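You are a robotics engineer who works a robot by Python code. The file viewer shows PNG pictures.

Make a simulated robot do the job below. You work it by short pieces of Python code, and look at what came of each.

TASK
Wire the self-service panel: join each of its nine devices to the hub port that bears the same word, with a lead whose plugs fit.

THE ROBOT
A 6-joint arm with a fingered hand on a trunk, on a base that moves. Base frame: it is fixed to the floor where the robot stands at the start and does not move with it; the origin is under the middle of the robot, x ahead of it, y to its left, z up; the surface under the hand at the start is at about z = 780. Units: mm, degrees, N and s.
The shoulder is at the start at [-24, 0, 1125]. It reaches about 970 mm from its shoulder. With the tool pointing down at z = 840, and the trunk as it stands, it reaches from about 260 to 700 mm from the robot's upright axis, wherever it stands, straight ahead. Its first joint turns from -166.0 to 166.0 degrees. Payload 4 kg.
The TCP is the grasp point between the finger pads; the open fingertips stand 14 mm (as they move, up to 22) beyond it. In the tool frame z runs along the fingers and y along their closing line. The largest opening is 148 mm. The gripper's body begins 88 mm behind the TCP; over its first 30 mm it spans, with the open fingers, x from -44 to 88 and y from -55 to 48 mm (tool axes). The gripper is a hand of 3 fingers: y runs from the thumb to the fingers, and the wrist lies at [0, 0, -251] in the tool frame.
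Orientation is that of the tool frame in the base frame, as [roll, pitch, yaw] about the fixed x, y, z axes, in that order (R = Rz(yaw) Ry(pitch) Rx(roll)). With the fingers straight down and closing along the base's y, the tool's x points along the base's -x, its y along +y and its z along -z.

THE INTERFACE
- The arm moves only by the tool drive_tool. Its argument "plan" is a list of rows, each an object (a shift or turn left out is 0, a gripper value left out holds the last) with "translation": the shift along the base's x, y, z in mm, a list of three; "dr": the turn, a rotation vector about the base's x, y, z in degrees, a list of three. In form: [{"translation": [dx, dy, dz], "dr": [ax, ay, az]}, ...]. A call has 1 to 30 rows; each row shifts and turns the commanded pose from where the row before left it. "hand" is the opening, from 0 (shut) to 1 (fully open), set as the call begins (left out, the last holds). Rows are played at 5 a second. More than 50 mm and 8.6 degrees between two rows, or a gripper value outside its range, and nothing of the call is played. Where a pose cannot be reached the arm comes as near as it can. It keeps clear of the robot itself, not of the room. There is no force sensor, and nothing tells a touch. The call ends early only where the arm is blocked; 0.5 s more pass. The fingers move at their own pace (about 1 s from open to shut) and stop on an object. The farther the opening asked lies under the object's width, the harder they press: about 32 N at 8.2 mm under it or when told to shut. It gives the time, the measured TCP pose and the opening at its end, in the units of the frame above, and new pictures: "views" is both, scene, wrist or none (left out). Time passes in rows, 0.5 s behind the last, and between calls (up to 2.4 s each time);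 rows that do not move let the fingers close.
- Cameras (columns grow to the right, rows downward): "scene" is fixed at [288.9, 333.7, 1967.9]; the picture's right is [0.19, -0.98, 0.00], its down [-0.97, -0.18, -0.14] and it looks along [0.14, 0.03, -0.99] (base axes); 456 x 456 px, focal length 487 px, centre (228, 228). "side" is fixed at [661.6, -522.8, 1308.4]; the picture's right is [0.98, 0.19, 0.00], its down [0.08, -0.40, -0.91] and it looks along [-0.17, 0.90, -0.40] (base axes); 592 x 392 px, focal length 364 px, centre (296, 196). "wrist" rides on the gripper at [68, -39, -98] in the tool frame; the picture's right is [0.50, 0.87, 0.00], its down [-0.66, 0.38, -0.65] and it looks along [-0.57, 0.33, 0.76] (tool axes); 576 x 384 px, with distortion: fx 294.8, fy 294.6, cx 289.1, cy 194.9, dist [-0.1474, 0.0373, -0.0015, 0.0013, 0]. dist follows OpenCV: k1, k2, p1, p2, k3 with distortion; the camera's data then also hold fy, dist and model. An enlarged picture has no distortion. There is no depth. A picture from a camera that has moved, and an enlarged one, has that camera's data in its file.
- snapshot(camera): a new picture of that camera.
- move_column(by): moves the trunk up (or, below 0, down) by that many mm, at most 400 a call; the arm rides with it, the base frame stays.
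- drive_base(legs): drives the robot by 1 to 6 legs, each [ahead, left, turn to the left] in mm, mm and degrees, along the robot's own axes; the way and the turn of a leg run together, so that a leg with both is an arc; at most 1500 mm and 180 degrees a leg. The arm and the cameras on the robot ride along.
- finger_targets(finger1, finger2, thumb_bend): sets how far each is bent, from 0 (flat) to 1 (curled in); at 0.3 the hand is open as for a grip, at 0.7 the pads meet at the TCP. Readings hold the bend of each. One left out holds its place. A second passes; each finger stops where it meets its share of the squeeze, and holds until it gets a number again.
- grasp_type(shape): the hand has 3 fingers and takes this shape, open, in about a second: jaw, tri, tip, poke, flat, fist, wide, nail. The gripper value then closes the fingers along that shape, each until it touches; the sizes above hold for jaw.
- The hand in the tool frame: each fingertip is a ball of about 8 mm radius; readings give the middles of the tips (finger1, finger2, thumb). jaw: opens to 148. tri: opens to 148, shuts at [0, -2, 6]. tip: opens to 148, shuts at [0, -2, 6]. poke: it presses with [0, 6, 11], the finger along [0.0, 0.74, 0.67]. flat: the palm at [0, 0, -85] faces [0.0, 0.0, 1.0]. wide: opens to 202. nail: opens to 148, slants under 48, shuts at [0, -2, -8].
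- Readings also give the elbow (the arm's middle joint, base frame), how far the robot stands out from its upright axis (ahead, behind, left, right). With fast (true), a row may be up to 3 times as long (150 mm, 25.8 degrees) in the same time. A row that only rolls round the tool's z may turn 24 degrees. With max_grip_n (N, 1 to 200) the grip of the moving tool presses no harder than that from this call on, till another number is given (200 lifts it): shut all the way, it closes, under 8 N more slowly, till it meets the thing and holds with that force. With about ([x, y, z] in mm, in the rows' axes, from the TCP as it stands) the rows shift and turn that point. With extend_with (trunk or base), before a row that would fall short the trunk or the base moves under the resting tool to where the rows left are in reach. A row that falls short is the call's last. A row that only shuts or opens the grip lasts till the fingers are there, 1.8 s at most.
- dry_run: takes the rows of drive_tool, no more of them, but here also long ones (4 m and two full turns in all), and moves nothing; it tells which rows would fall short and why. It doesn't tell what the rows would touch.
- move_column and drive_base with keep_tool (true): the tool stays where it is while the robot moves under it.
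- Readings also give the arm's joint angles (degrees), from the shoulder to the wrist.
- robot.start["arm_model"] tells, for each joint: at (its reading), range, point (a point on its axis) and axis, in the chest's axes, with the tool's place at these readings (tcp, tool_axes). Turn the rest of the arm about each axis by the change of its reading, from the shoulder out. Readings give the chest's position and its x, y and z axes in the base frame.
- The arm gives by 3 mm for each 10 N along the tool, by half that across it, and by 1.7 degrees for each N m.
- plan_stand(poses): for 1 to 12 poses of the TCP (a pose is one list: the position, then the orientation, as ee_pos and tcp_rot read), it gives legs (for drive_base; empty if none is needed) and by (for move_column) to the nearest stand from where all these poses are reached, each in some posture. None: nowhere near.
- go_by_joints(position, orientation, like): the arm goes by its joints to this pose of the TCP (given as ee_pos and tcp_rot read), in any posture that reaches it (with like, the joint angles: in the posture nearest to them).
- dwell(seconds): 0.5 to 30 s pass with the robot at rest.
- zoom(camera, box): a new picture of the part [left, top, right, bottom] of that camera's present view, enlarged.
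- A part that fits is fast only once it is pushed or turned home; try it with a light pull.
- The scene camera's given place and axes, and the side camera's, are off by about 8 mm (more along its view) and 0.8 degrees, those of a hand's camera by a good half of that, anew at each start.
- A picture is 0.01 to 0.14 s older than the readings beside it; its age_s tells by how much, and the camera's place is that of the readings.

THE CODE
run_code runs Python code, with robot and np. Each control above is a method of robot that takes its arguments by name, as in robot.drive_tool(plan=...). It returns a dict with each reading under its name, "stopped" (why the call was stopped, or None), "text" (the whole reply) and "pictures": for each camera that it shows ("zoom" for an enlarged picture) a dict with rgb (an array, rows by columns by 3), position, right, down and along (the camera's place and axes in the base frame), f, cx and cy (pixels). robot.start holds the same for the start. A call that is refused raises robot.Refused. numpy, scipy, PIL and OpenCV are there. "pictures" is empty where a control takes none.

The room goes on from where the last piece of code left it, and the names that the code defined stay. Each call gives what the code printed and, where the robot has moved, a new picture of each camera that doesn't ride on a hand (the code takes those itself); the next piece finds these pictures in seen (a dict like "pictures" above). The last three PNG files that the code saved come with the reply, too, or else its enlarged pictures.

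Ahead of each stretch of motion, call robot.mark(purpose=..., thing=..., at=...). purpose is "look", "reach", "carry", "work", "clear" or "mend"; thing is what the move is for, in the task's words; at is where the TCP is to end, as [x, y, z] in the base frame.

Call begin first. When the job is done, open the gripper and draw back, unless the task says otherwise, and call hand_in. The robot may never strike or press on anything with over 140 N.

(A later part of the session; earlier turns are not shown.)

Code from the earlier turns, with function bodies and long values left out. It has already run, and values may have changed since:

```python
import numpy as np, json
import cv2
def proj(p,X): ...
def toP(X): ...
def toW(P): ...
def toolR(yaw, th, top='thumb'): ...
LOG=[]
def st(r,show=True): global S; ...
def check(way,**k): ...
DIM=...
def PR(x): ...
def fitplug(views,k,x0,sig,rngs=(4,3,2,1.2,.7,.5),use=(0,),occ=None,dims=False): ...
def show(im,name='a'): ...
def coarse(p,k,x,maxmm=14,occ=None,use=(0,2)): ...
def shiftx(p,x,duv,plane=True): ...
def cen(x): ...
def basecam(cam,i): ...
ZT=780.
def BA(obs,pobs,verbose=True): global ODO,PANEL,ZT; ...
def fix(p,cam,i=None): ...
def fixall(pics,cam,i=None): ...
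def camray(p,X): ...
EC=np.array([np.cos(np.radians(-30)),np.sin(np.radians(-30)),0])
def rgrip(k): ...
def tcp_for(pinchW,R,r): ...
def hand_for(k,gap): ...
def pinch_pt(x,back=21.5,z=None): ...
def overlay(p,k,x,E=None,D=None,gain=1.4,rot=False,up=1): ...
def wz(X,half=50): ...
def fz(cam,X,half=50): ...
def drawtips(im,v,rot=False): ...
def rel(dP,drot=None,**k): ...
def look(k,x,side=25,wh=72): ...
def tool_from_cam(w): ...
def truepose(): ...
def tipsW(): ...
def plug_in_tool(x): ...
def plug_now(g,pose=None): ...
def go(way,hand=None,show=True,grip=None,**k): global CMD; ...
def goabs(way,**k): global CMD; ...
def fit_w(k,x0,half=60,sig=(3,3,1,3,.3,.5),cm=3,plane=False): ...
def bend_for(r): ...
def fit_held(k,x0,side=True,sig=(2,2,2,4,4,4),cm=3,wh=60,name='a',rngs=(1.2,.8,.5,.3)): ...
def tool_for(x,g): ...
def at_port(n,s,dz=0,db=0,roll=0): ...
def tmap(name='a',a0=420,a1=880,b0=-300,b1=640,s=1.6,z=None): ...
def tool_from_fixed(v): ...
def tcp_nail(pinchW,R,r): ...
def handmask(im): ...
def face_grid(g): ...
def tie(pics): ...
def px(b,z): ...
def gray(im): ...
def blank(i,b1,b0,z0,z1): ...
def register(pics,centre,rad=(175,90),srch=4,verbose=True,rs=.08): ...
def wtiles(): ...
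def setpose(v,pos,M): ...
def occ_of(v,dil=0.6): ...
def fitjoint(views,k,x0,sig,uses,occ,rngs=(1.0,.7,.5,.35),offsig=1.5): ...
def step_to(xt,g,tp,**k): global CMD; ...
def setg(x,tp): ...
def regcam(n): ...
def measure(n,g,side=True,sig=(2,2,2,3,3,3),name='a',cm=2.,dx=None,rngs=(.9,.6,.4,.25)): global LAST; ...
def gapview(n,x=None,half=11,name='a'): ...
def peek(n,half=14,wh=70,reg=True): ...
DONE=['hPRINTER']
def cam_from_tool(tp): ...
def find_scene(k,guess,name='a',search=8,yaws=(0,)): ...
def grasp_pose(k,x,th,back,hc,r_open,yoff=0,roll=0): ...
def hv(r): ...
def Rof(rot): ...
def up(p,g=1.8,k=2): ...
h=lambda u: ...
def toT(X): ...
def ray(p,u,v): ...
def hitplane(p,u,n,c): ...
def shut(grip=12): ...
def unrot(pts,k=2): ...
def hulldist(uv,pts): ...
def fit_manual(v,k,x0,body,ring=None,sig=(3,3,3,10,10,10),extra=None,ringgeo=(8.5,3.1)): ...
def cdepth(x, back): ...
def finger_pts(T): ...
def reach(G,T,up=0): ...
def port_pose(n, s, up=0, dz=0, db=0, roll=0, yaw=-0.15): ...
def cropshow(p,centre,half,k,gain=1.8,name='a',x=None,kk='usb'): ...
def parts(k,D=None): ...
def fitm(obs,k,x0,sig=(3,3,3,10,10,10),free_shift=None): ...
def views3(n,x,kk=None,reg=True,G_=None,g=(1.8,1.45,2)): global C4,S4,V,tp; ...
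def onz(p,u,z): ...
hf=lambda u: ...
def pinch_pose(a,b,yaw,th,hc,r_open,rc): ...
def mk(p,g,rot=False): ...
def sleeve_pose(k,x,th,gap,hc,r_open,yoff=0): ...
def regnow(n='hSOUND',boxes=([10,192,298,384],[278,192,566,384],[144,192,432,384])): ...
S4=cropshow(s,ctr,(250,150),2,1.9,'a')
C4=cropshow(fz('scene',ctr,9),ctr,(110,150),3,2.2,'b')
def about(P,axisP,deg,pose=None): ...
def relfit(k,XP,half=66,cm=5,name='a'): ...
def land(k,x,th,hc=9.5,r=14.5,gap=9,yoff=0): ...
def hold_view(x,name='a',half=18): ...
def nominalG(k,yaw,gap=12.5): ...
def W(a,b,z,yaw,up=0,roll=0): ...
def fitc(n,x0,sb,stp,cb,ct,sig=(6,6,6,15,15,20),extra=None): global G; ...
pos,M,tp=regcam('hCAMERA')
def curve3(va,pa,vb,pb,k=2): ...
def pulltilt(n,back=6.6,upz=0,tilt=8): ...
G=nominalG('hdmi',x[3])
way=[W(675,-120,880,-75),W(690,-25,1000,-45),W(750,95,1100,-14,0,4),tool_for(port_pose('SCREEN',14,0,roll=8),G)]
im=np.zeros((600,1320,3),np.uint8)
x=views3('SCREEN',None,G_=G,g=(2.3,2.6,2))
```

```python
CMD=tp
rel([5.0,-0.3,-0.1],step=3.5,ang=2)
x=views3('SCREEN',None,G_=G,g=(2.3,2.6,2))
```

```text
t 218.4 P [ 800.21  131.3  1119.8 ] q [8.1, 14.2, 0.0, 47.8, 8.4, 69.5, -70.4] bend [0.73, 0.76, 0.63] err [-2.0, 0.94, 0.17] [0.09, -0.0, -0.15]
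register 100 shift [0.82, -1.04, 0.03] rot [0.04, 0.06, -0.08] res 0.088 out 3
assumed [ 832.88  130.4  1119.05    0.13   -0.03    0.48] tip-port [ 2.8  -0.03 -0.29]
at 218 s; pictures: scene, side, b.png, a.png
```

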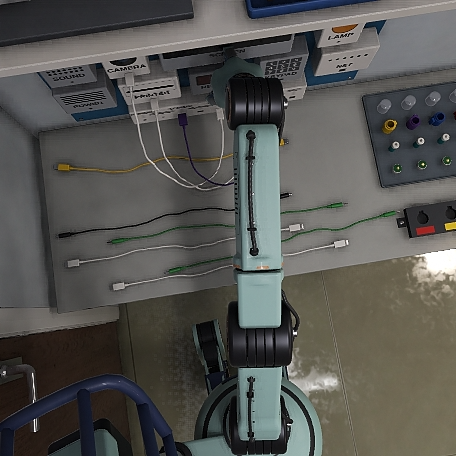

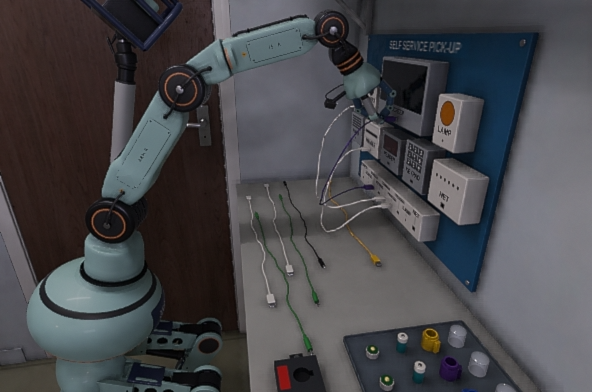

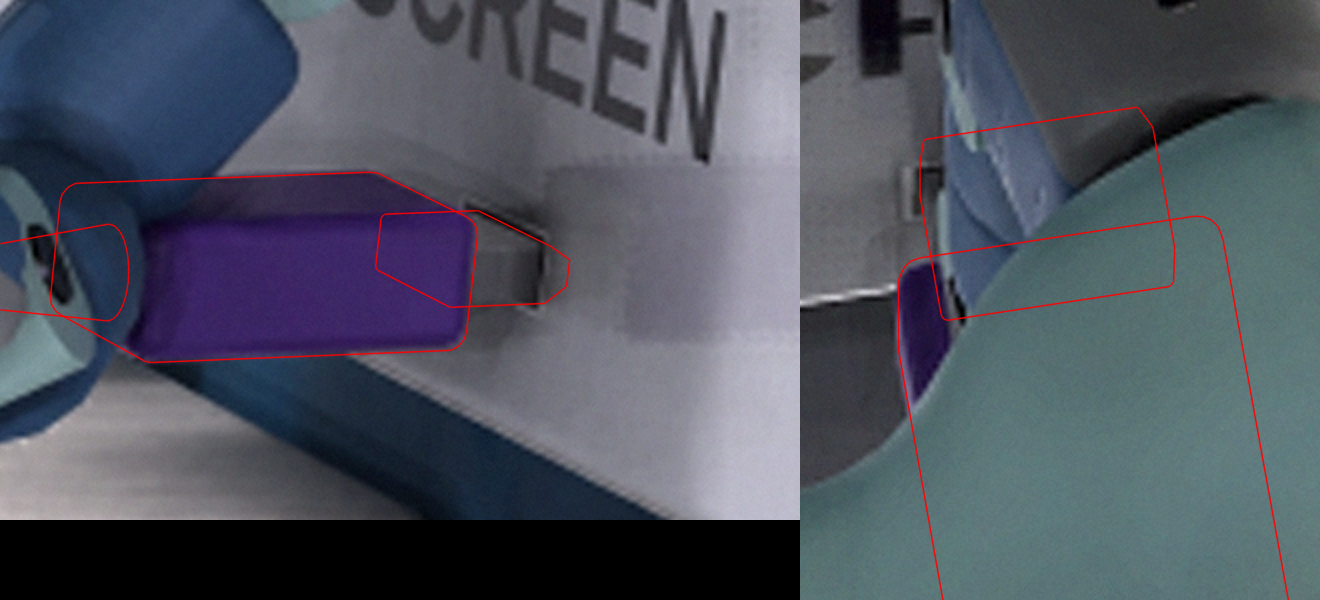

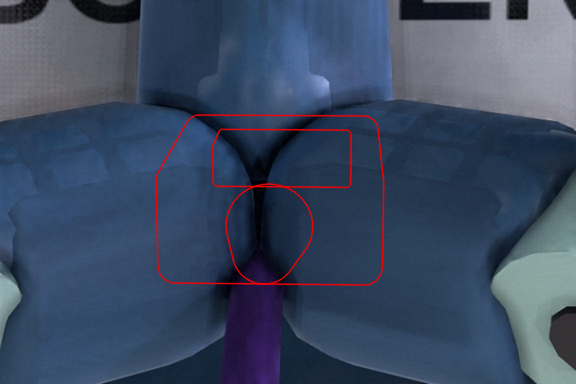

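```python
rel([10.5,0.0,-0.9],step=3.5)
x=views3('SCREEN',port_pose('SCREEN',-9),g=(2.3,2.6,2))
print(toP(tp[0]),toP(tp[0]-CMD[0]),plug_now(G,tp))
```

```text
t 219.8 P [ 808.78  131.01 1119.77] q [7.9, 16.4, 0.0, 44.2, 8.1, 71.0, -69.9] bend [0.73, 0.76, 0.63] err [-3.93, 0.65, 1.04] [0.18, 0.07, -0.23]
register 79 shift [0.33, -0.67, 0.3] rot [-0.01, 0.03, -0.14] res 0.082 out 3
assumed [ 839.08  130.48 1119.34   -0.15    0.      0.  ] tip-port [ 9. -0.  0.]
[ 809.11  130.4  1120.08] [-3.6   0.04  1.35] [ 840.99  130.35 1119.37    0.02   -0.05    0.51]
at 220 s; pictures: scene, side, b.png, a.png
```

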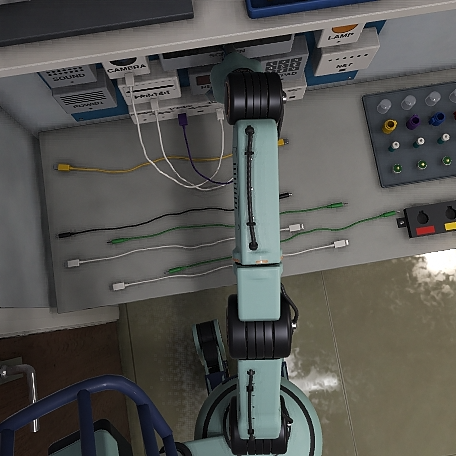

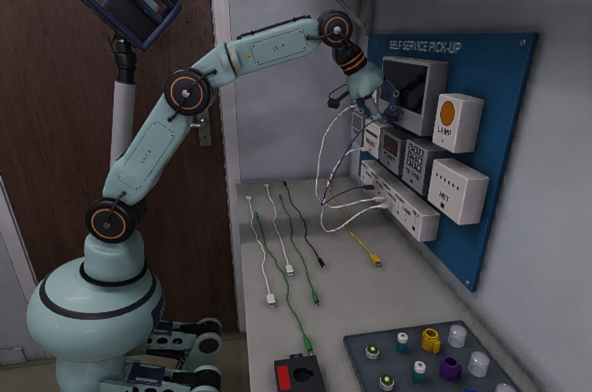

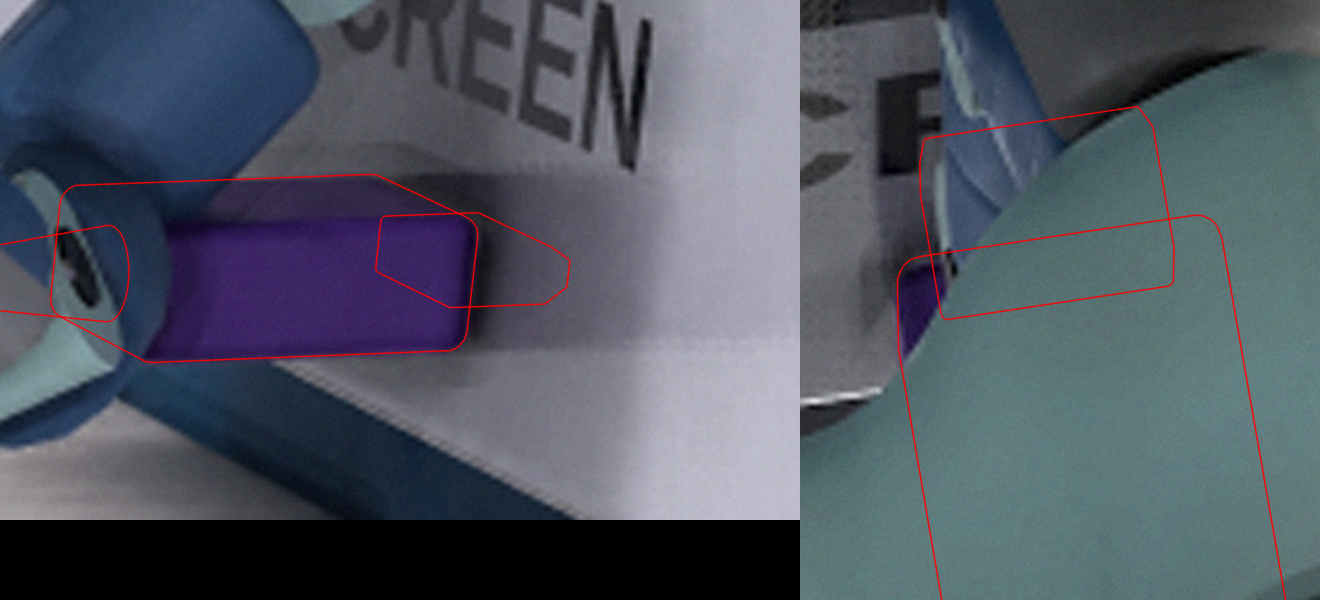

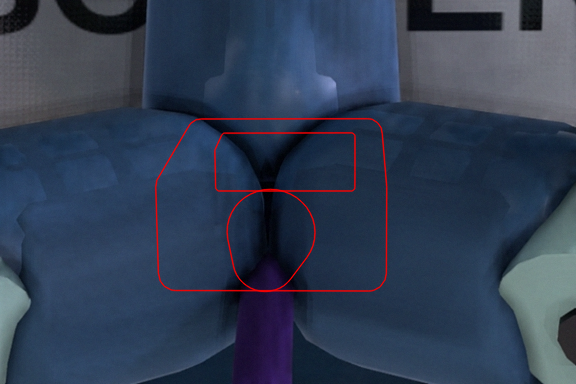

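```python
rel([1.4,0.0,-0.4],step=3.5)
x=views3('SCREEN',port_pose('SCREEN',-9),g=(2.3,2.6,2))
print(toP(tp[0]),toP(tp[0]-CMD[0]),plug_now(G,tp))
```

```text
t 220.2 P [ 809.11  131.02 1119.79] q [7.9, 16.7, 0.0, 43.9, 8.1, 71.1, -69.9] bend [0.73, 0.76, 0.63] err [-5.01, 0.66, 1.46] [0.19, 0.06, -0.22]
register 78 shift [0.31, -0.67, 0.27] rot [0.0, 0.03, -0.14] res 0.081 out 3
assumed [ 839.08  130.48 1119.34   -0.15    0.      0.  ] tip-port [ 9. -0.  0.]
[ 809.4   130.41 1120.05] [-4.71  0.06  1.71] [ 841.28  130.37 1119.33    0.03   -0.05    0.52]
at 220 s; pictures: scene, side, b.png, a.png
```

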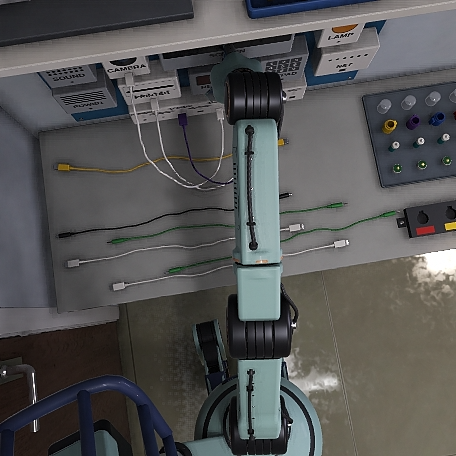

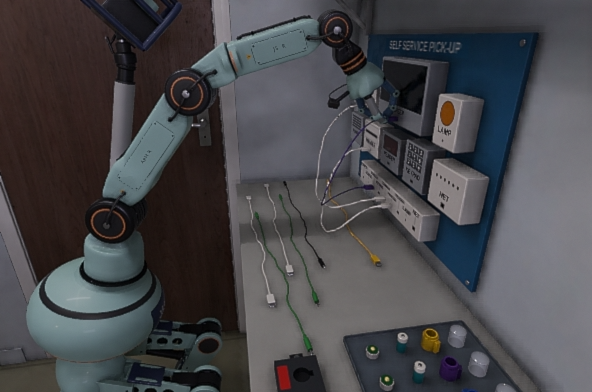

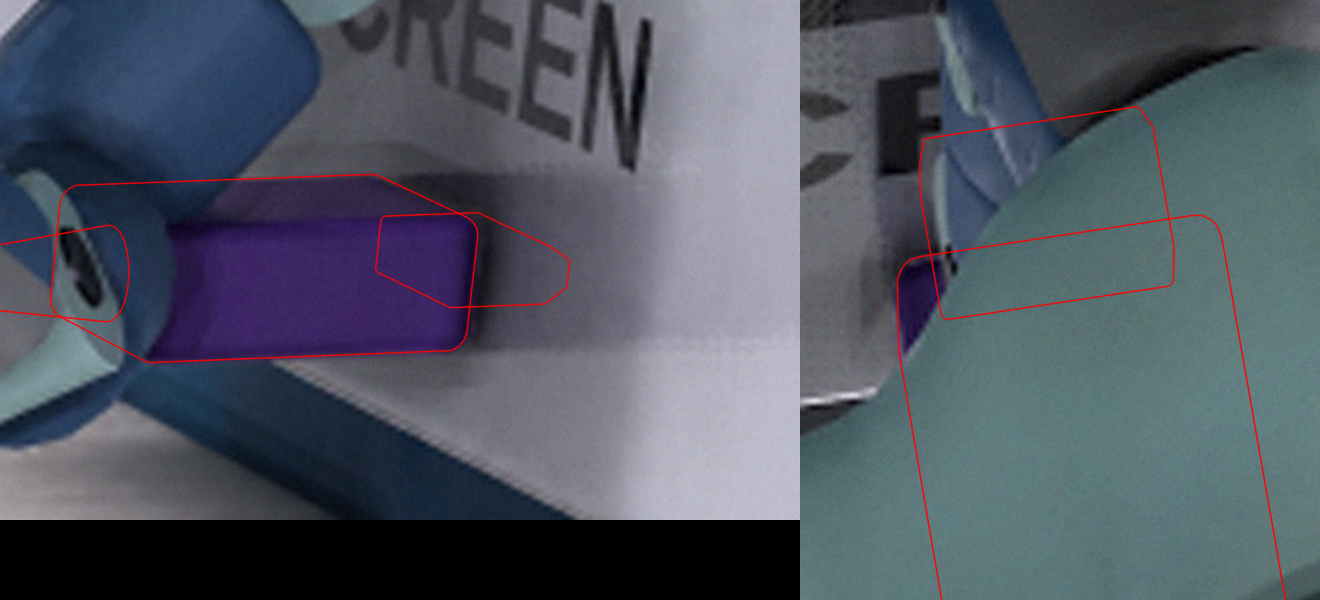

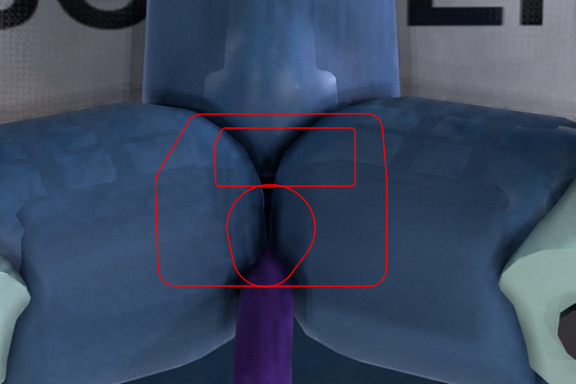

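```python
t_=pulltilt('SCREEN',6.6,1.6)
print(toP(t_[0]),S['fingertips'])
tmap('a')
```

```text
register 58 shift [1.14, -1.04, -0.53] rot [-0.03, -0.02, -0.09] res 0.059 out 2
tcp-cmd [ 0.6   0.46 -0.49]
[ 808.39  130.82 1120.22] [[7.2, 5.9, -6.7], [-5.0, 2.8, -10.2], [0.4, -9.0, -6.5]]
at 221 s; pictures: scene, side, b.png, a.png
```

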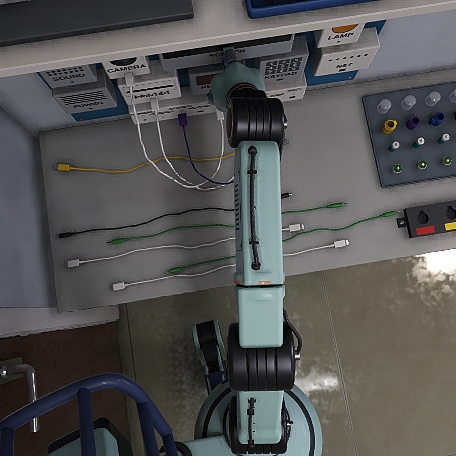

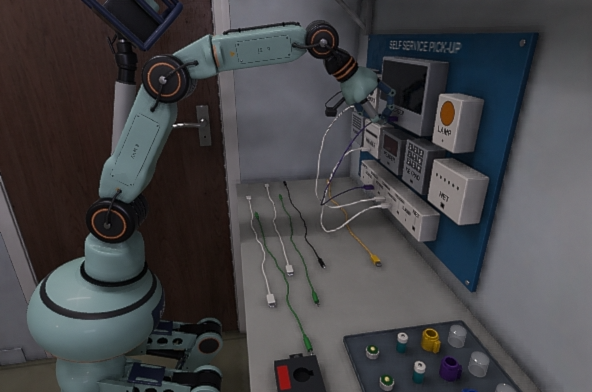

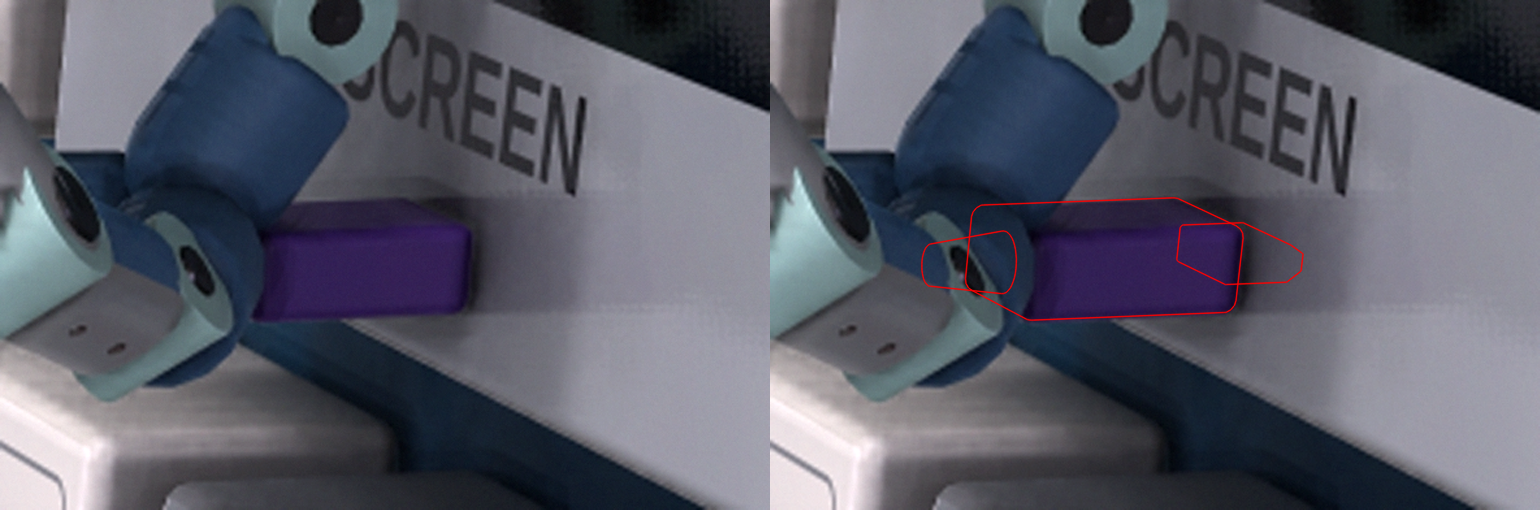

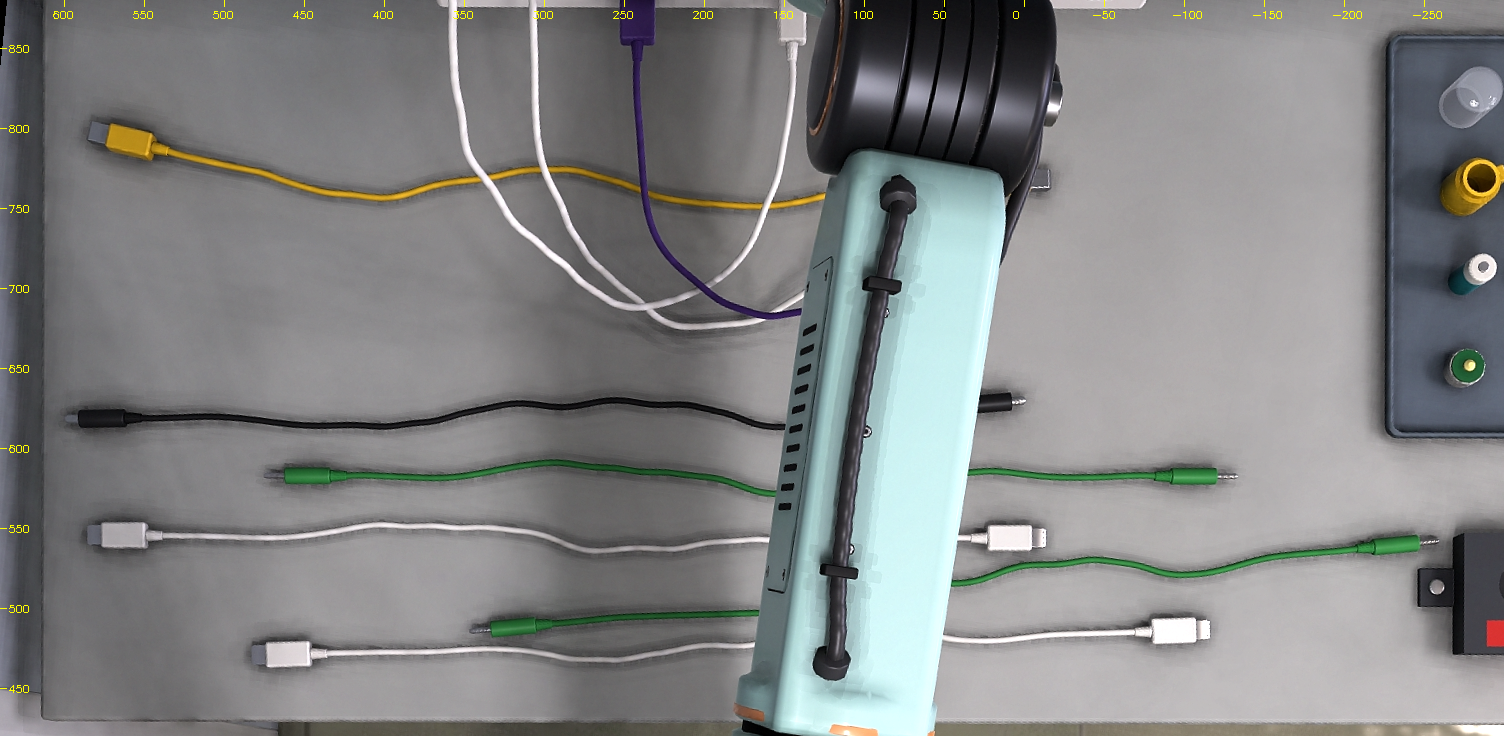

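```python
CMD=t_;DONE.append('SCREEN')
print(EC)
print([ (l['fingertips'],l['bend']) for l in LOG[-12:-6]])
print(DIM)
Topen=np.array([l['fingertips'] for l in LOG if l['bend'][0]<0.725 and l['bend'][2]<0.6][-1])
for th in (34,35.5,37,38):
    p,R=pinch_pose(767,30,-90,th,9.5,14.5,14.5)
    print(th,[(np.round(toP(p+R@q)-[767,30,ZT],1).tolist(),r) for q,r in finger_pts(Topen)])
```

```text
[ 0.87 -0.5   0.  ]
[([[7.9, 4.7, -7.5], [-4.7, 3.2, -9.2], [-0.3, -9.7, -6.7]], [0.74, 0.76, 0.63]), ([[13.1, 7.5, -8.0], [-11.9, 7.1, -7.4], [-0.5, -15.1, -9.0]], [0.72, 0.72, 0.59]), ([[13.1, 7.5, -8.0], [-11.9, 7.1, -7.4], [-0.5, -15.1, -9.0]], [0.71, 0.72, 0.59]), ([[13.1, 7.5, -8.0], [-11.9, 7.1, -7.4], [-0.5, -15.1, -9.0]], [0.72, 0.72, 0.59]), ([[8.5, 6.2, -6.5], [-5.0, 2.8, -10.2], [-0.4, -9.2, -8.1]], [0.73, 0.76, 0.63]), ([[8.5, 6.2, -6.5], [-5.0, 2.8, -10.2], [-0.4, -9.2, -8.1]], [0.73, 0.76, 0.63])]
{'usb': {'L': 27.3, 'W': 15.7, 'H': 9.0, 'tl': 9.0, 'tw': 12.0, 'th': 4.5}, 'hdmi': {'L': 27.3, 'W': 19.4, 'H': 10.5, 'tl': 9.0, 'tw': 14.0, 'th': 4.5}, 'rj': {'L': 26.7, 'W': 14.3, 'H': 12.0, 'tl': 11.5, 'tw': 11.7, 'th': 8.0}, 'jack': {'L': 28.0, 'W': 10.0, 'H': 10.0, 'tl': 12.5, 'tw': 3.5, 'th': 3.5}, 'barrel': {'L': 28.0, 'W': 11.0, 'H': 11.0, 'tl': 8.5, 'tw': 5.5, 'th': 5.5}}
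34 [([13.0, 0.3, 9.3], 8), ([33.0, 13.4, 8.3], 8.5), ([50.7, 37.0, 24.9], 9.5), ([0.2, -17.8, 20.8], 8), ([0.0, -33.1, 39.4], 8.5), ([0.0, -34.8, 73.4], 9.5), ([-13.3, 0.4, 10.4], 8), ([-33.0, 13.6, 8.6], 8.5), ([-50.7, 37.0, 24.9], 9.5)]
35.5 [([13.0, 0.3, 9.3], 8), ([33.0, 13.4, 7.9], 8.5), ([50.7, 37.4, 24.0], 9.5), ([0.2, -17.5, 21.3], 8), ([0.0, -32.3, 40.2], 8.5), ([0.0, -33.1, 74.3], 9.5), ([-13.3, 0.5, 10.4], 8), ([-33.0, 13.6, 8.3], 8.5), ([-50.7, 37.4, 24.0], 9.5)]
37 [([13.0, 0.3, 9.3], 8), ([33.0, 13.3, 7.6], 8.5), ([50.7, 37.8, 23.0], 9.5), ([0.2, -17.2, 21.7], 8), ([0.0, -31.5, 41.0], 8.5), ([0.0, -31.4, 75.1], 9.5), ([-13.3, 0.5, 10.4], 8), ([-33.0, 13.6, 7.9], 8.5), ([-50.7, 37.8, 23.0], 9.5)]
38 [([13.0, 0.3, 9.3], 8), ([33.0, 13.3, 7.4], 8.5), ([50.7, 38.0, 22.3], 9.5), ([0.2, -17.0, 22.0], 8), ([0.0, -30.9, 41.6], 8.5), ([0.0, -30.3, 75.7], 9.5), ([-13.3, 0.5, 10.4], 8), ([-33.0, 13.5, 7.7], 8.5), ([-50.7, 38.0, 22.3], 9.5)]
at 221 s; pictures: none, as the robot has not moved
```

```python
x0=np.array([767.5,-3,ZT+6,-89,0,0.]);v=fz('side',cen(x0),16)
x,EE,D=fitplug([v],'rj',x0,[3,3,.01,6,.01,.01],rngs=(2,1.2,.7,.5));show(overlay(v,'rj',x,EE[0][0],gain=1.7),'a');print(x)
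XP=x.copy();KK='rj'
pg,Rg=sleeve_pose('rj',XP,36.5,21,9.9,15.5,yoff=19);pre=pg+[0,0,16]
p1=(CMD[0]+toW([-24,0,16]),CMD[1])
way=[p1,(toW([768,70,1135]),toolR(-12,40,'f2')),(toW([752,-5,1000]),toolR(-45,37,'f2')),(toW([756,-10,860]),toolR(-66,36.5,'f2')),(pre+toW([0,-28,8]),Rg),(pre,Rg)]
np.set_printoptions(precision=1);print(check(way,step=42,ang=7.5));np.set_printoptions(precision=2);print(toP(pre))
```

```text
[766.47  -3.01 785.27 -87.75  -0.    -0.  ]
[[   8.7    4.8   63.7   10.7   55.2  -73.     0.   787.1  132.5 1134.8  614.7  125.9 1317.2]
 [   9.8    4.4   63.5    7.    56.7  -67.1    0.   778.   109.3 1136.   610.2  119.2 1322.4]
 [  12.     4.9   62.2    3.6   59.   -61.1    0.   769.5   76.2 1135.2  609.4  105.1 1326.4]
 [  12.5    5.2   62.5   -1.    59.5  -53.6    0.   764.    53.6 1128.4  611.4  100.8 1322. ]
 [  12.8    5.1   66.3   -5.9   57.2  -45.4    0.   758.8   32.2 1104.9  615.2   96.9 1300.3]
 [  12.7    5.5   71.2  -11.4   54.1  -36.     0.   754.6   13.7 1070.5  622.    94.5 1267.8]
 [  12.     6.9   75.3  -17.6   51.7  -25.1    0.   752.1    0.4 1031.9  632.6   95.9 1230.9]
 [  10.5    9.2   77.5  -23.8   51.3  -13.4    0.   752.1   -5.3  995.5  646.9  102.9 1196. ]
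 [   9.    11.8   79.7  -29.4   50.6   -2.4    0.   753.    -7.2  957.3  659.9  111.  1158.2]
 [   7.7   15.1   81.2  -34.3   50.4    8.4    0.   753.8   -8.6  915.5  673.9  118.3 1116.8]
 [   6.6   19.2   81.4  -38.    51.1   18.3    0.   755.2   -9.7  874.   689.3  124.5 1075.7]
 [   5.5   23.6   80.9  -40.8   50.8   25.6    0.   761.2   -5.6  832.7  703.7  132.2 1034.5]
 [   2.9   26.8   79.7  -42.7   51.9   30.9    0.   769.6   16.4  806.5  715.5  155.6 1008.3]
 [   1.    26.7   80.3  -43.5   52.7   33.     0.   768.6   34.4  803.3  714.5  173.6 1005.1]]
[768.59  34.41 803.34]
at 221 s; pictures: a.png
```

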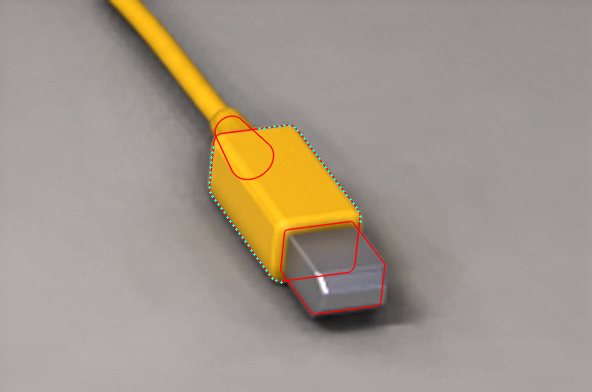

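```python
way=[p1,(toW([768,65,1135]),toolR(-10,40,'f2')),(toW([752,-32,1015]),toolR(-34,37,'f2')),(toW([756,-52,870]),toolR(-60,36.5,'f2')),(pre+toW([-2,-40,9]),Rg),(pre,Rg)]
robot.mark(purpose='clear',thing='purple lead plug in device SCREEN',at=[float(v) for v in p1[0]])
go([p1],hand=hv(15.5),step=14)
robot.mark(purpose='reach',thing='yellow lead, first plug',at=[float(v) for v in pg])
go(way[1:],step=42,ang=7.5)
x=relfit('rj',XP)
s1=robot.zoom(camera='side',box=[280,90,440,300])['pictures']['zoom'];show(up(s1,1.7,2),'b')
```

```text
t 222.3 P [ 782.07  131.54 1136.7 ] q [8.9, 4.4, 0.0, 63.9, 11.1, 55.5, -73.3] bend [0.71, 0.72, 0.59] err [-2.32, 0.72, 0.47] [0.04, -0.16, -0.02]
t 225.4 P [766.58  36.68 804.34] q [0.9, 26.7, 0.0, 80.4, -43.3, 52.8, 32.8] bend [0.71, 0.72, 0.59] err [-2.0, 2.27, 1.0] [0.08, 0.2, 0.09]
plug in the command frame [767.54  -1.91 784.6  -88.6   -0.17  -0.37] minus scene [ 1.07  1.1  -0.66 -0.85] 54
at 226 s; pictures: scene, side, a.png, b.png
```

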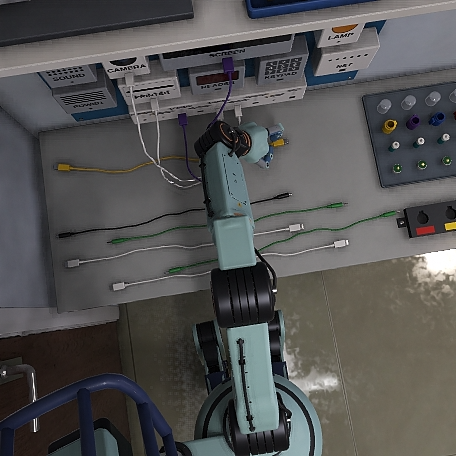

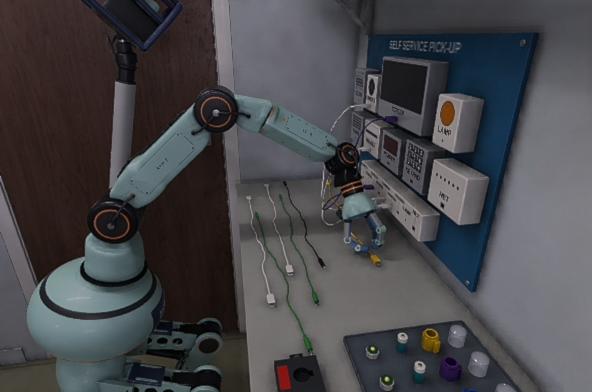

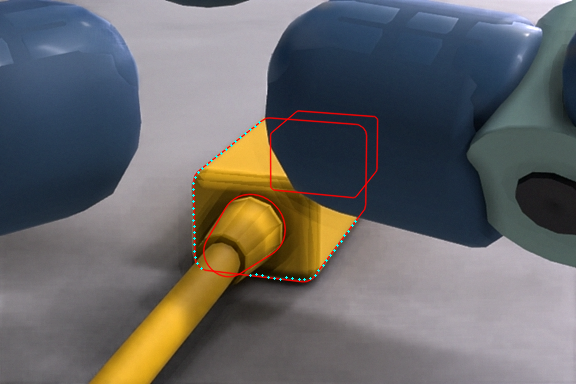

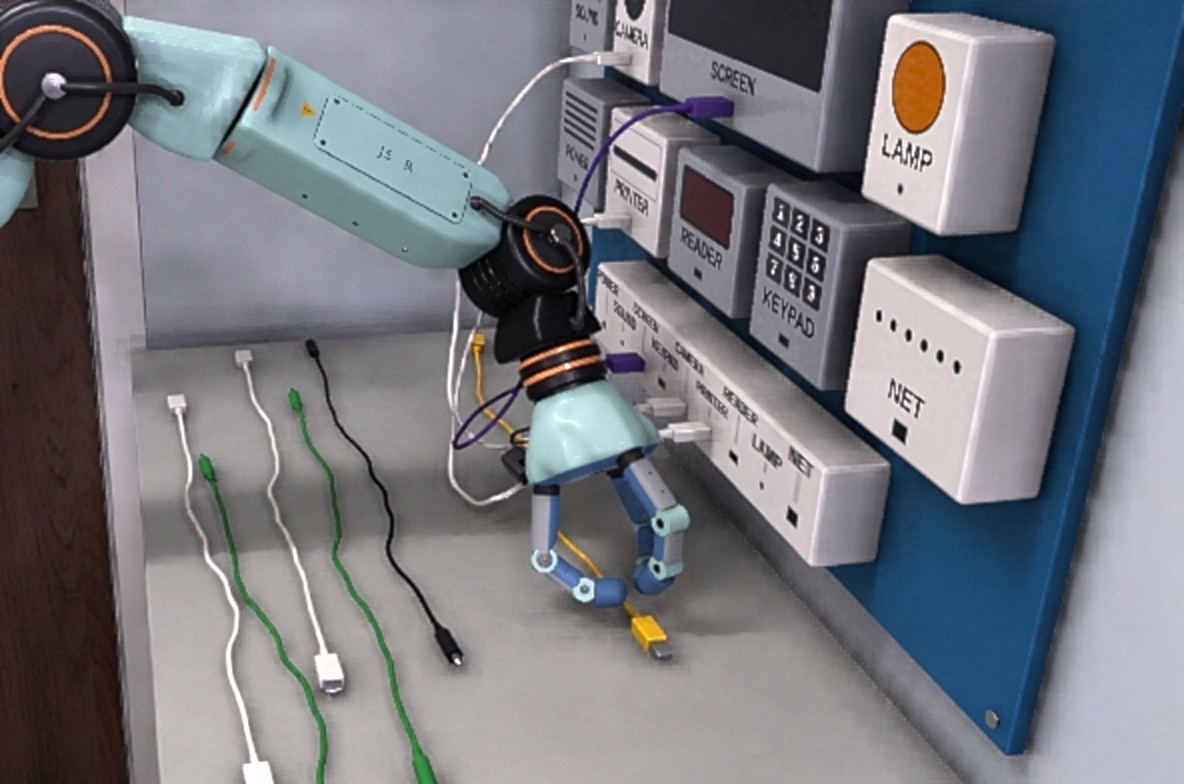

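```python
x0=np.r_[x[:4],0,0]
def spz(a,b,yaw,hc): return pinch_pose(a,b,yaw,36.5,hc,15.5,15.5)
d=np.array([np.cos(np.radians(x[3])),np.sin(np.radians(x[3]))]);P0=x[:2]-d*(26.7+16)
print(P0)
w=[spz(P0[0]-d[0]*3,P0[1]-d[1]*3,x[3]+19,16.5),spz(P0[0],P0[1],x[3]+19,10.4),spz(P0[0]-.5,P0[1]-14,x[3]+17,10.2),spz(P0[0]-3,P0[1]-38,x[3]+8,10.2),spz(P0[0]-6.5,P0[1]-64,-92,10.2)]
go(w,step=7,ang=3.5)
XQ=np.array([P0[0]-7.5,P0[1]-64-7-26.7,ZT+6,-92,0,0])
x=relfit('rj',XQ,half=66)
v=fz('side',cen(XQ),16);c=fz('scene',cen(XQ),16)
im=np.zeros((456,592+456,3),np.uint8);im[:392,:592]=overlay(v,'rj',x,gain=1.6);im[:,592:]=overlay(c,'rj',x,gain=1.5);show(im,'b')
```

```text
[766.5   40.78]
t 228.5 P [757.56 -33.34 787.3 ] q [6.4, 36.2, 0.0, 65.0, -38.2, 67.2, 41.3] bend [0.71, 0.72, 0.59] err [-2.06, 0.86, -0.35] [0.12, 0.0, 0.27]
plug in the command frame [758.36 -56.39 782.35 -92.59  -0.25   0.03] minus scene [-0.64  0.53 -2.91 -0.59] 32
at 229 s; pictures: scene, side, a.png, b.png
```

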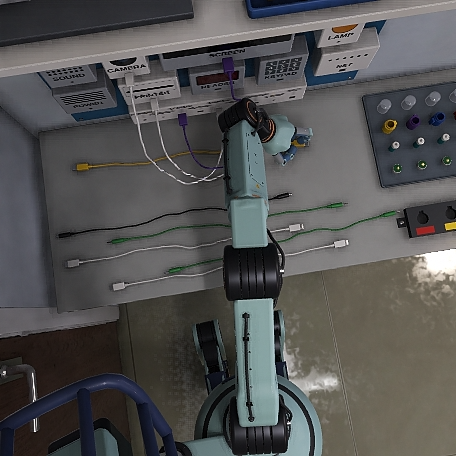

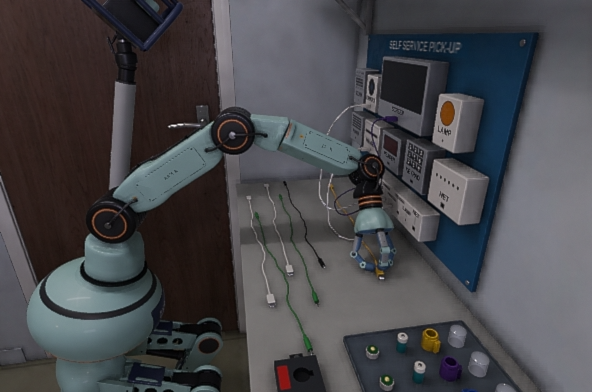

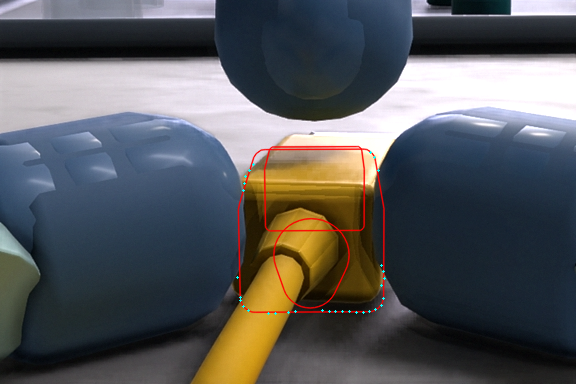

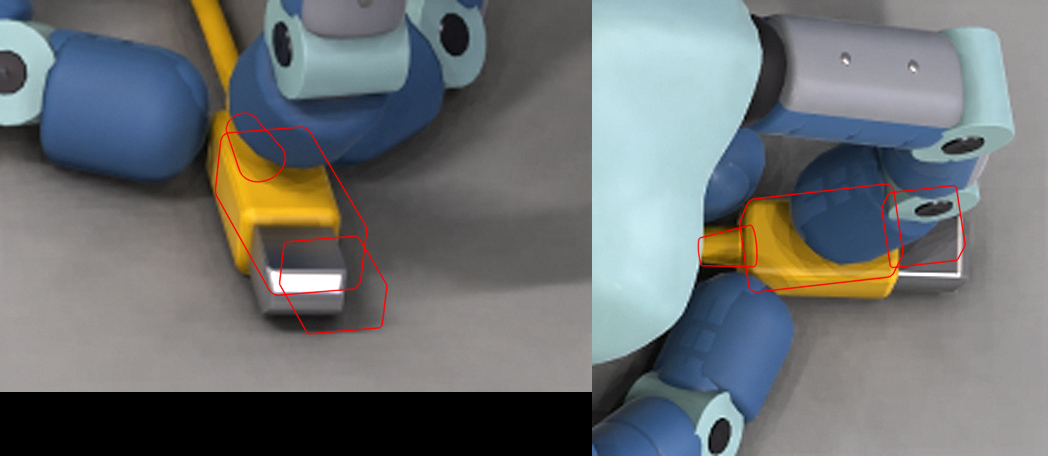

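```python
xs=np.array([753.5,-56,ZT+6,-101,0,0.])
xs,EE,D=fitplug([v,c],'rj',xs,[3,3,.01,6,.01,.01],rngs=(1.5,1.0,.7,.5),use=(0,1),occ=[occ_of(v),occ_of(c)]);print(xs)
im=np.zeros((456,592+456,3),np.uint8);im[:392,:592]=overlay(v,'rj',xs,EE[0][0],gain=1.6);im[:,592:]=overlay(c,'rj',xs,EE[1][0],gain=1.5);show(im,'b')
pos,M=cam_from_tool(CMD);vv=setpose(wz(cen(xs),66),pos,M);oc=occ_of(vv,.4)
x,EE,D=fitplug([vv],'rj',xs+[2,-0.5,0,0,0,0],(2,2,.8,1.5,1,1),rngs=(1.5,1,.7,.5,.3),occ=[oc],use=(0,2));print(x)
show(overlay(vv,'rj',x,EE[0][0],rot=True,gain=1.6),'a')
T=np.array(S['fingertips']);t,R=PR(x);print([(np.round((CMD[0]+CMD[1]@q-t)@R,1)) for q in T])
```

```text
[ 753.56  -55.19  785.26 -100.92   -0.     -0.  ]
[ 755.06  -54.47  784.28 -101.57    0.1    -0.03]
[array([-34.6,  12.5,   4.8]), array([-13.3,   1.3,  18.8]), array([-30. , -15.8,   5.5])]
at 229 s; pictures: b.png, a.png
```

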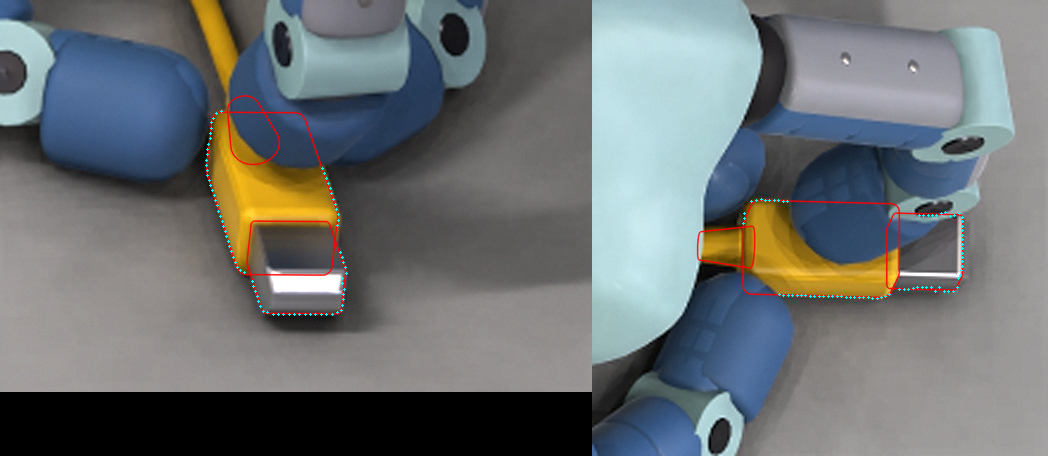

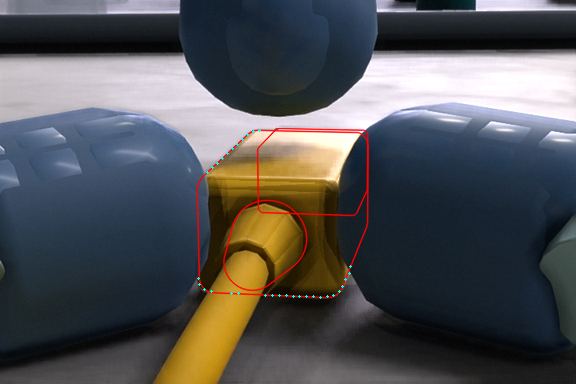

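```python
go([spz(759.0,-18.4,-95,10.0)],step=6,ang=3.5)
shut(12)
G=nominalG('rj',-95)
robot.mark(purpose='carry',thing='yellow lead, first plug to hub port NET',at=[float(v) for v in tool_for(port_pose('hNET',14),G)[0]])
rel([-5,-8,20],step=9)
hold_view(plug_now(G,CMD));print(S['fingertips'])
```

```text
t 229.3 P [756.74 -28.57 790.21] q [6.0, 37.2, 0.0, 62.9, -37.6, 70.0, 43.3] bend [0.71, 0.72, 0.59] err [-1.3, 0.78, 2.77] [0.11, -0.09, 0.39]
t 230.2 tips [[10.6, 6.0, -6.7], [-6.2, 2.8, -8.5], [-0.5, -10.7, -7.7]] [0.73, 0.75, 0.62] None
t 231.5 P [751.1  -37.46 808.13] q [6.9, 35.4, 0.0, 63.1, -37.2, 70.7, 41.5] bend [0.75, 0.75, 0.64] err [-1.94, -0.12, 0.68] [0.21, 0.04, 0.32]
[[5.8, 3.2, -8.0], [-5.3, 3.0, -8.2], [0.1, -7.3, -9.0]]
at 231 s; pictures: scene, side, a.png
```

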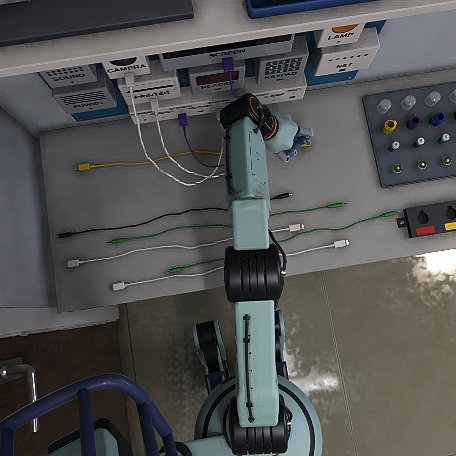

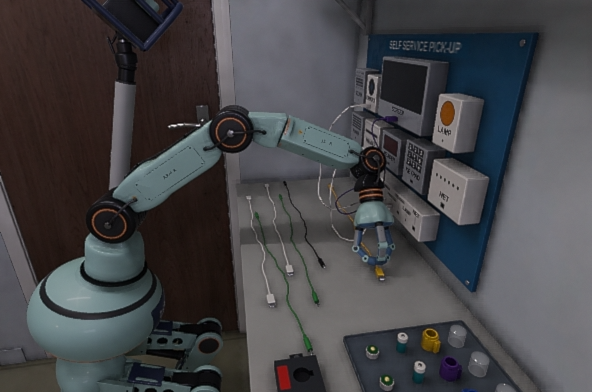

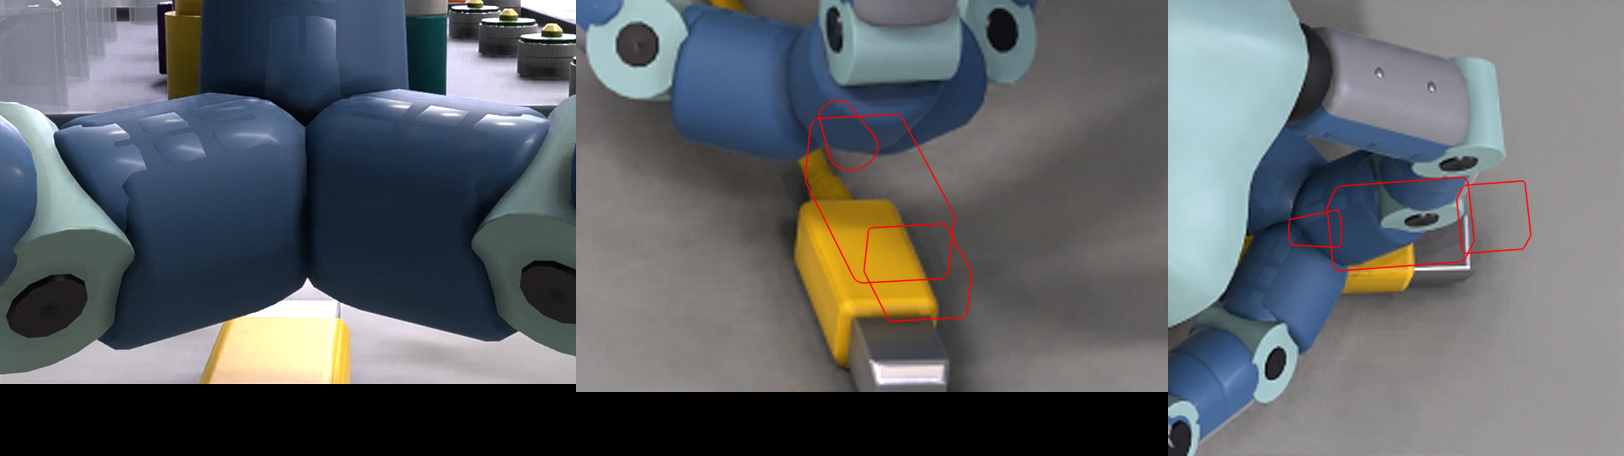

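```python
xs=np.array([754.5,-59,ZT+6,-96,0,0.]);v=fz('side',cen(xs),16);c=fz('scene',cen(xs),16)
duv,sc=coarse(v,'rj',xs,8,use=(0,1),occ=occ_of(v));xs=shiftx(v,xs,duv)
xs,EE,D=fitplug([v,c],'rj',xs,[3,3,.01,6,.01,.01],rngs=(2,1.5,1.0,.7,.5),use=(0,1),occ=[occ_of(v),occ_of(c)]);print(xs)
im=np.zeros((456,592+456,3),np.uint8);im[:392,:592]=overlay(v,'rj',xs,EE[0][0],gain=1.6);im[:,592:]=overlay(c,'rj',xs,EE[1][0],gain=1.5);show(im,'b')
for l in LOG[-6:]: print(l['time_s'],toP(l['ee_pos']),l['chest position'],l['trunk travel left (down, up)'],l['joint angles'])
print(toP(truepose()[0]-CMD[0]))
```

```text
[752.75 -59.6  785.27 -97.65  -0.    -0.  ]
222.3 [ 783.97  131.5  1138.7 ] [26.0, 205.6, 896.3] [-46.0, 271.0] [8.9, 4.4, 0.0, 63.9, 11.1, 55.5, -73.3]
225.4 [768.88  35.73 804.3 ] [26.0, 205.5, 896.3] [-46.0, 271.0] [0.9, 26.7, 0.0, 80.4, -43.3, 52.8, 32.8]
228.5 [757.8  -32.78 790.1 ] [26.0, 205.5, 896.3] [-46.0, 271.0] [6.4, 36.2, 0.0, 65.0, -38.2, 67.2, 41.3]
229.3 [756.37 -28.07 789.6 ] [25.9, 205.5, 896.3] [-46.0, 271.0] [6.0, 37.2, 0.0, 62.9, -37.6, 70.0, 43.3]
230.2 [757.37 -27.7  791.4 ] [25.8, 205.5, 896.3] [-46.0, 271.0] [6.0, 37.2, 0.0, 62.8, -37.6, 70.1, 43.2]
231.5 [752.64 -35.96 809.6 ] [26.0, 205.6, 896.3] [-46.0, 271.0] [6.9, 35.4, 0.0, 63.1, -37.2, 70.7, 41.5]
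[-1.94 -0.12  0.68]
at 231 s; pictures: b.png
```

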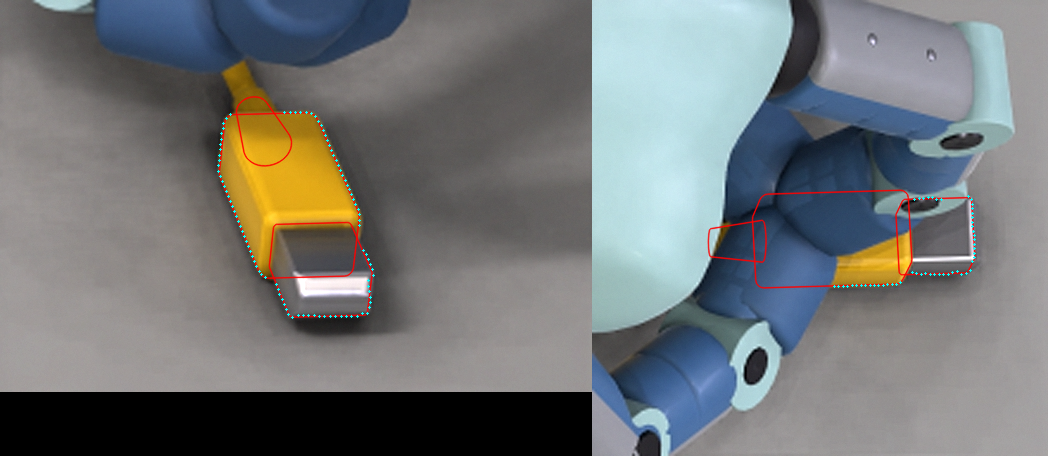

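```python
XP=xs.copy()
pg,Rg=sleeve_pose('rj',XP,36,20,9.6,14.5,yoff=1.2);pre=pg+[0,0,13]
robot.mark(purpose='mend',thing='yellow lead, first plug: pinch again',at=[float(v) for v in pg])
go([(pre,Rg)],hand=hv(14.5),step=7)
x=relfit('rj',XP)
print(toP(S['ee_pos'])-toP(CMD[0]),S['fingertips'])
```

```text
t 232.6 P [755.57 -22.34 799.59] q [5.6, 37.3, 0.0, 60.7, -36.7, 72.8, 43.4] bend [0.72, 0.72, 0.6] err [-2.21, 1.48, -0.07] [-0.08, 0.04, 0.17]
plug in the command frame [753.36 -57.79 784.93 -97.53  -0.49  -0.11] minus scene [ 0.62  1.81 -0.34  0.12] 37
[-1.13  0.98  0.95] [[12.2, 6.8, -8.1], [-11.8, 6.2, -6.7], [-0.2, -15.3, -8.2]]
at 233 s; pictures: scene, side, a.png
```

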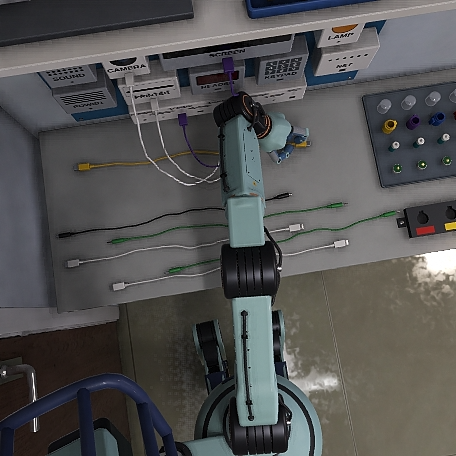

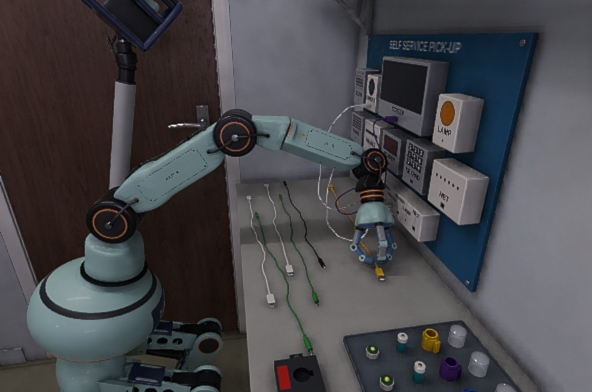

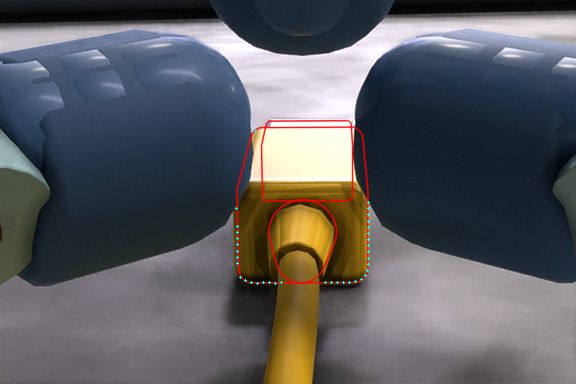

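```python
go(land('rj',x,36,hc=9.5,gap=11.3,yoff=1)[1:],step=6,ang=3.5)
v=fz('side',cen(XP)+toW([0,22,0]),16);c=fz('scene',cen(XP)+toW([0,22,0]),16)
pos,M=cam_from_tool(CMD);vv=setpose(wz(cen(XP),66),pos,M)
im=np.zeros((456,576+592+456,3),np.uint8);im[:384,:576]=overlay(vv,'rj',x,rot=True,gain=1.6);im[:392,576:1168]=overlay(v,'rj',XP,gain=1.6);im[:,1168:]=overlay(c,'rj',XP,gain=1.5)
T=np.array(S['fingertips'])
for off,vw in((576,v),(1168,c)):
    for q in T:
        P_=CMD[0]+CMD[1]@q;u=proj(vw,P_);rr=8*vw['f']/np.linalg.norm(P_-vw['position']);cv2.circle(im,(int(u[0]+off),int(u[1])),int(rr),(0,255,0),1)
show(im,'a')
t,R=PR(XP);print([(np.round((CMD[0]+CMD[1]@q-t)@R,1)) for q in T])
```

```text
t 233.7 P [755.93 -28.4  787.19] q [6.1, 37.9, 0.0, 61.7, -36.9, 71.1, 43.9] bend [0.72, 0.72, 0.6] err [-1.21, 2.21, 0.87] [0.05, -0.03, 0.38]
[array([-40.1,  12.3,   3.4]), array([-22.5,   0.1,  14.3]), array([-39.9, -13.1,   3.3])]
at 234 s; pictures: scene, side, a.png
```

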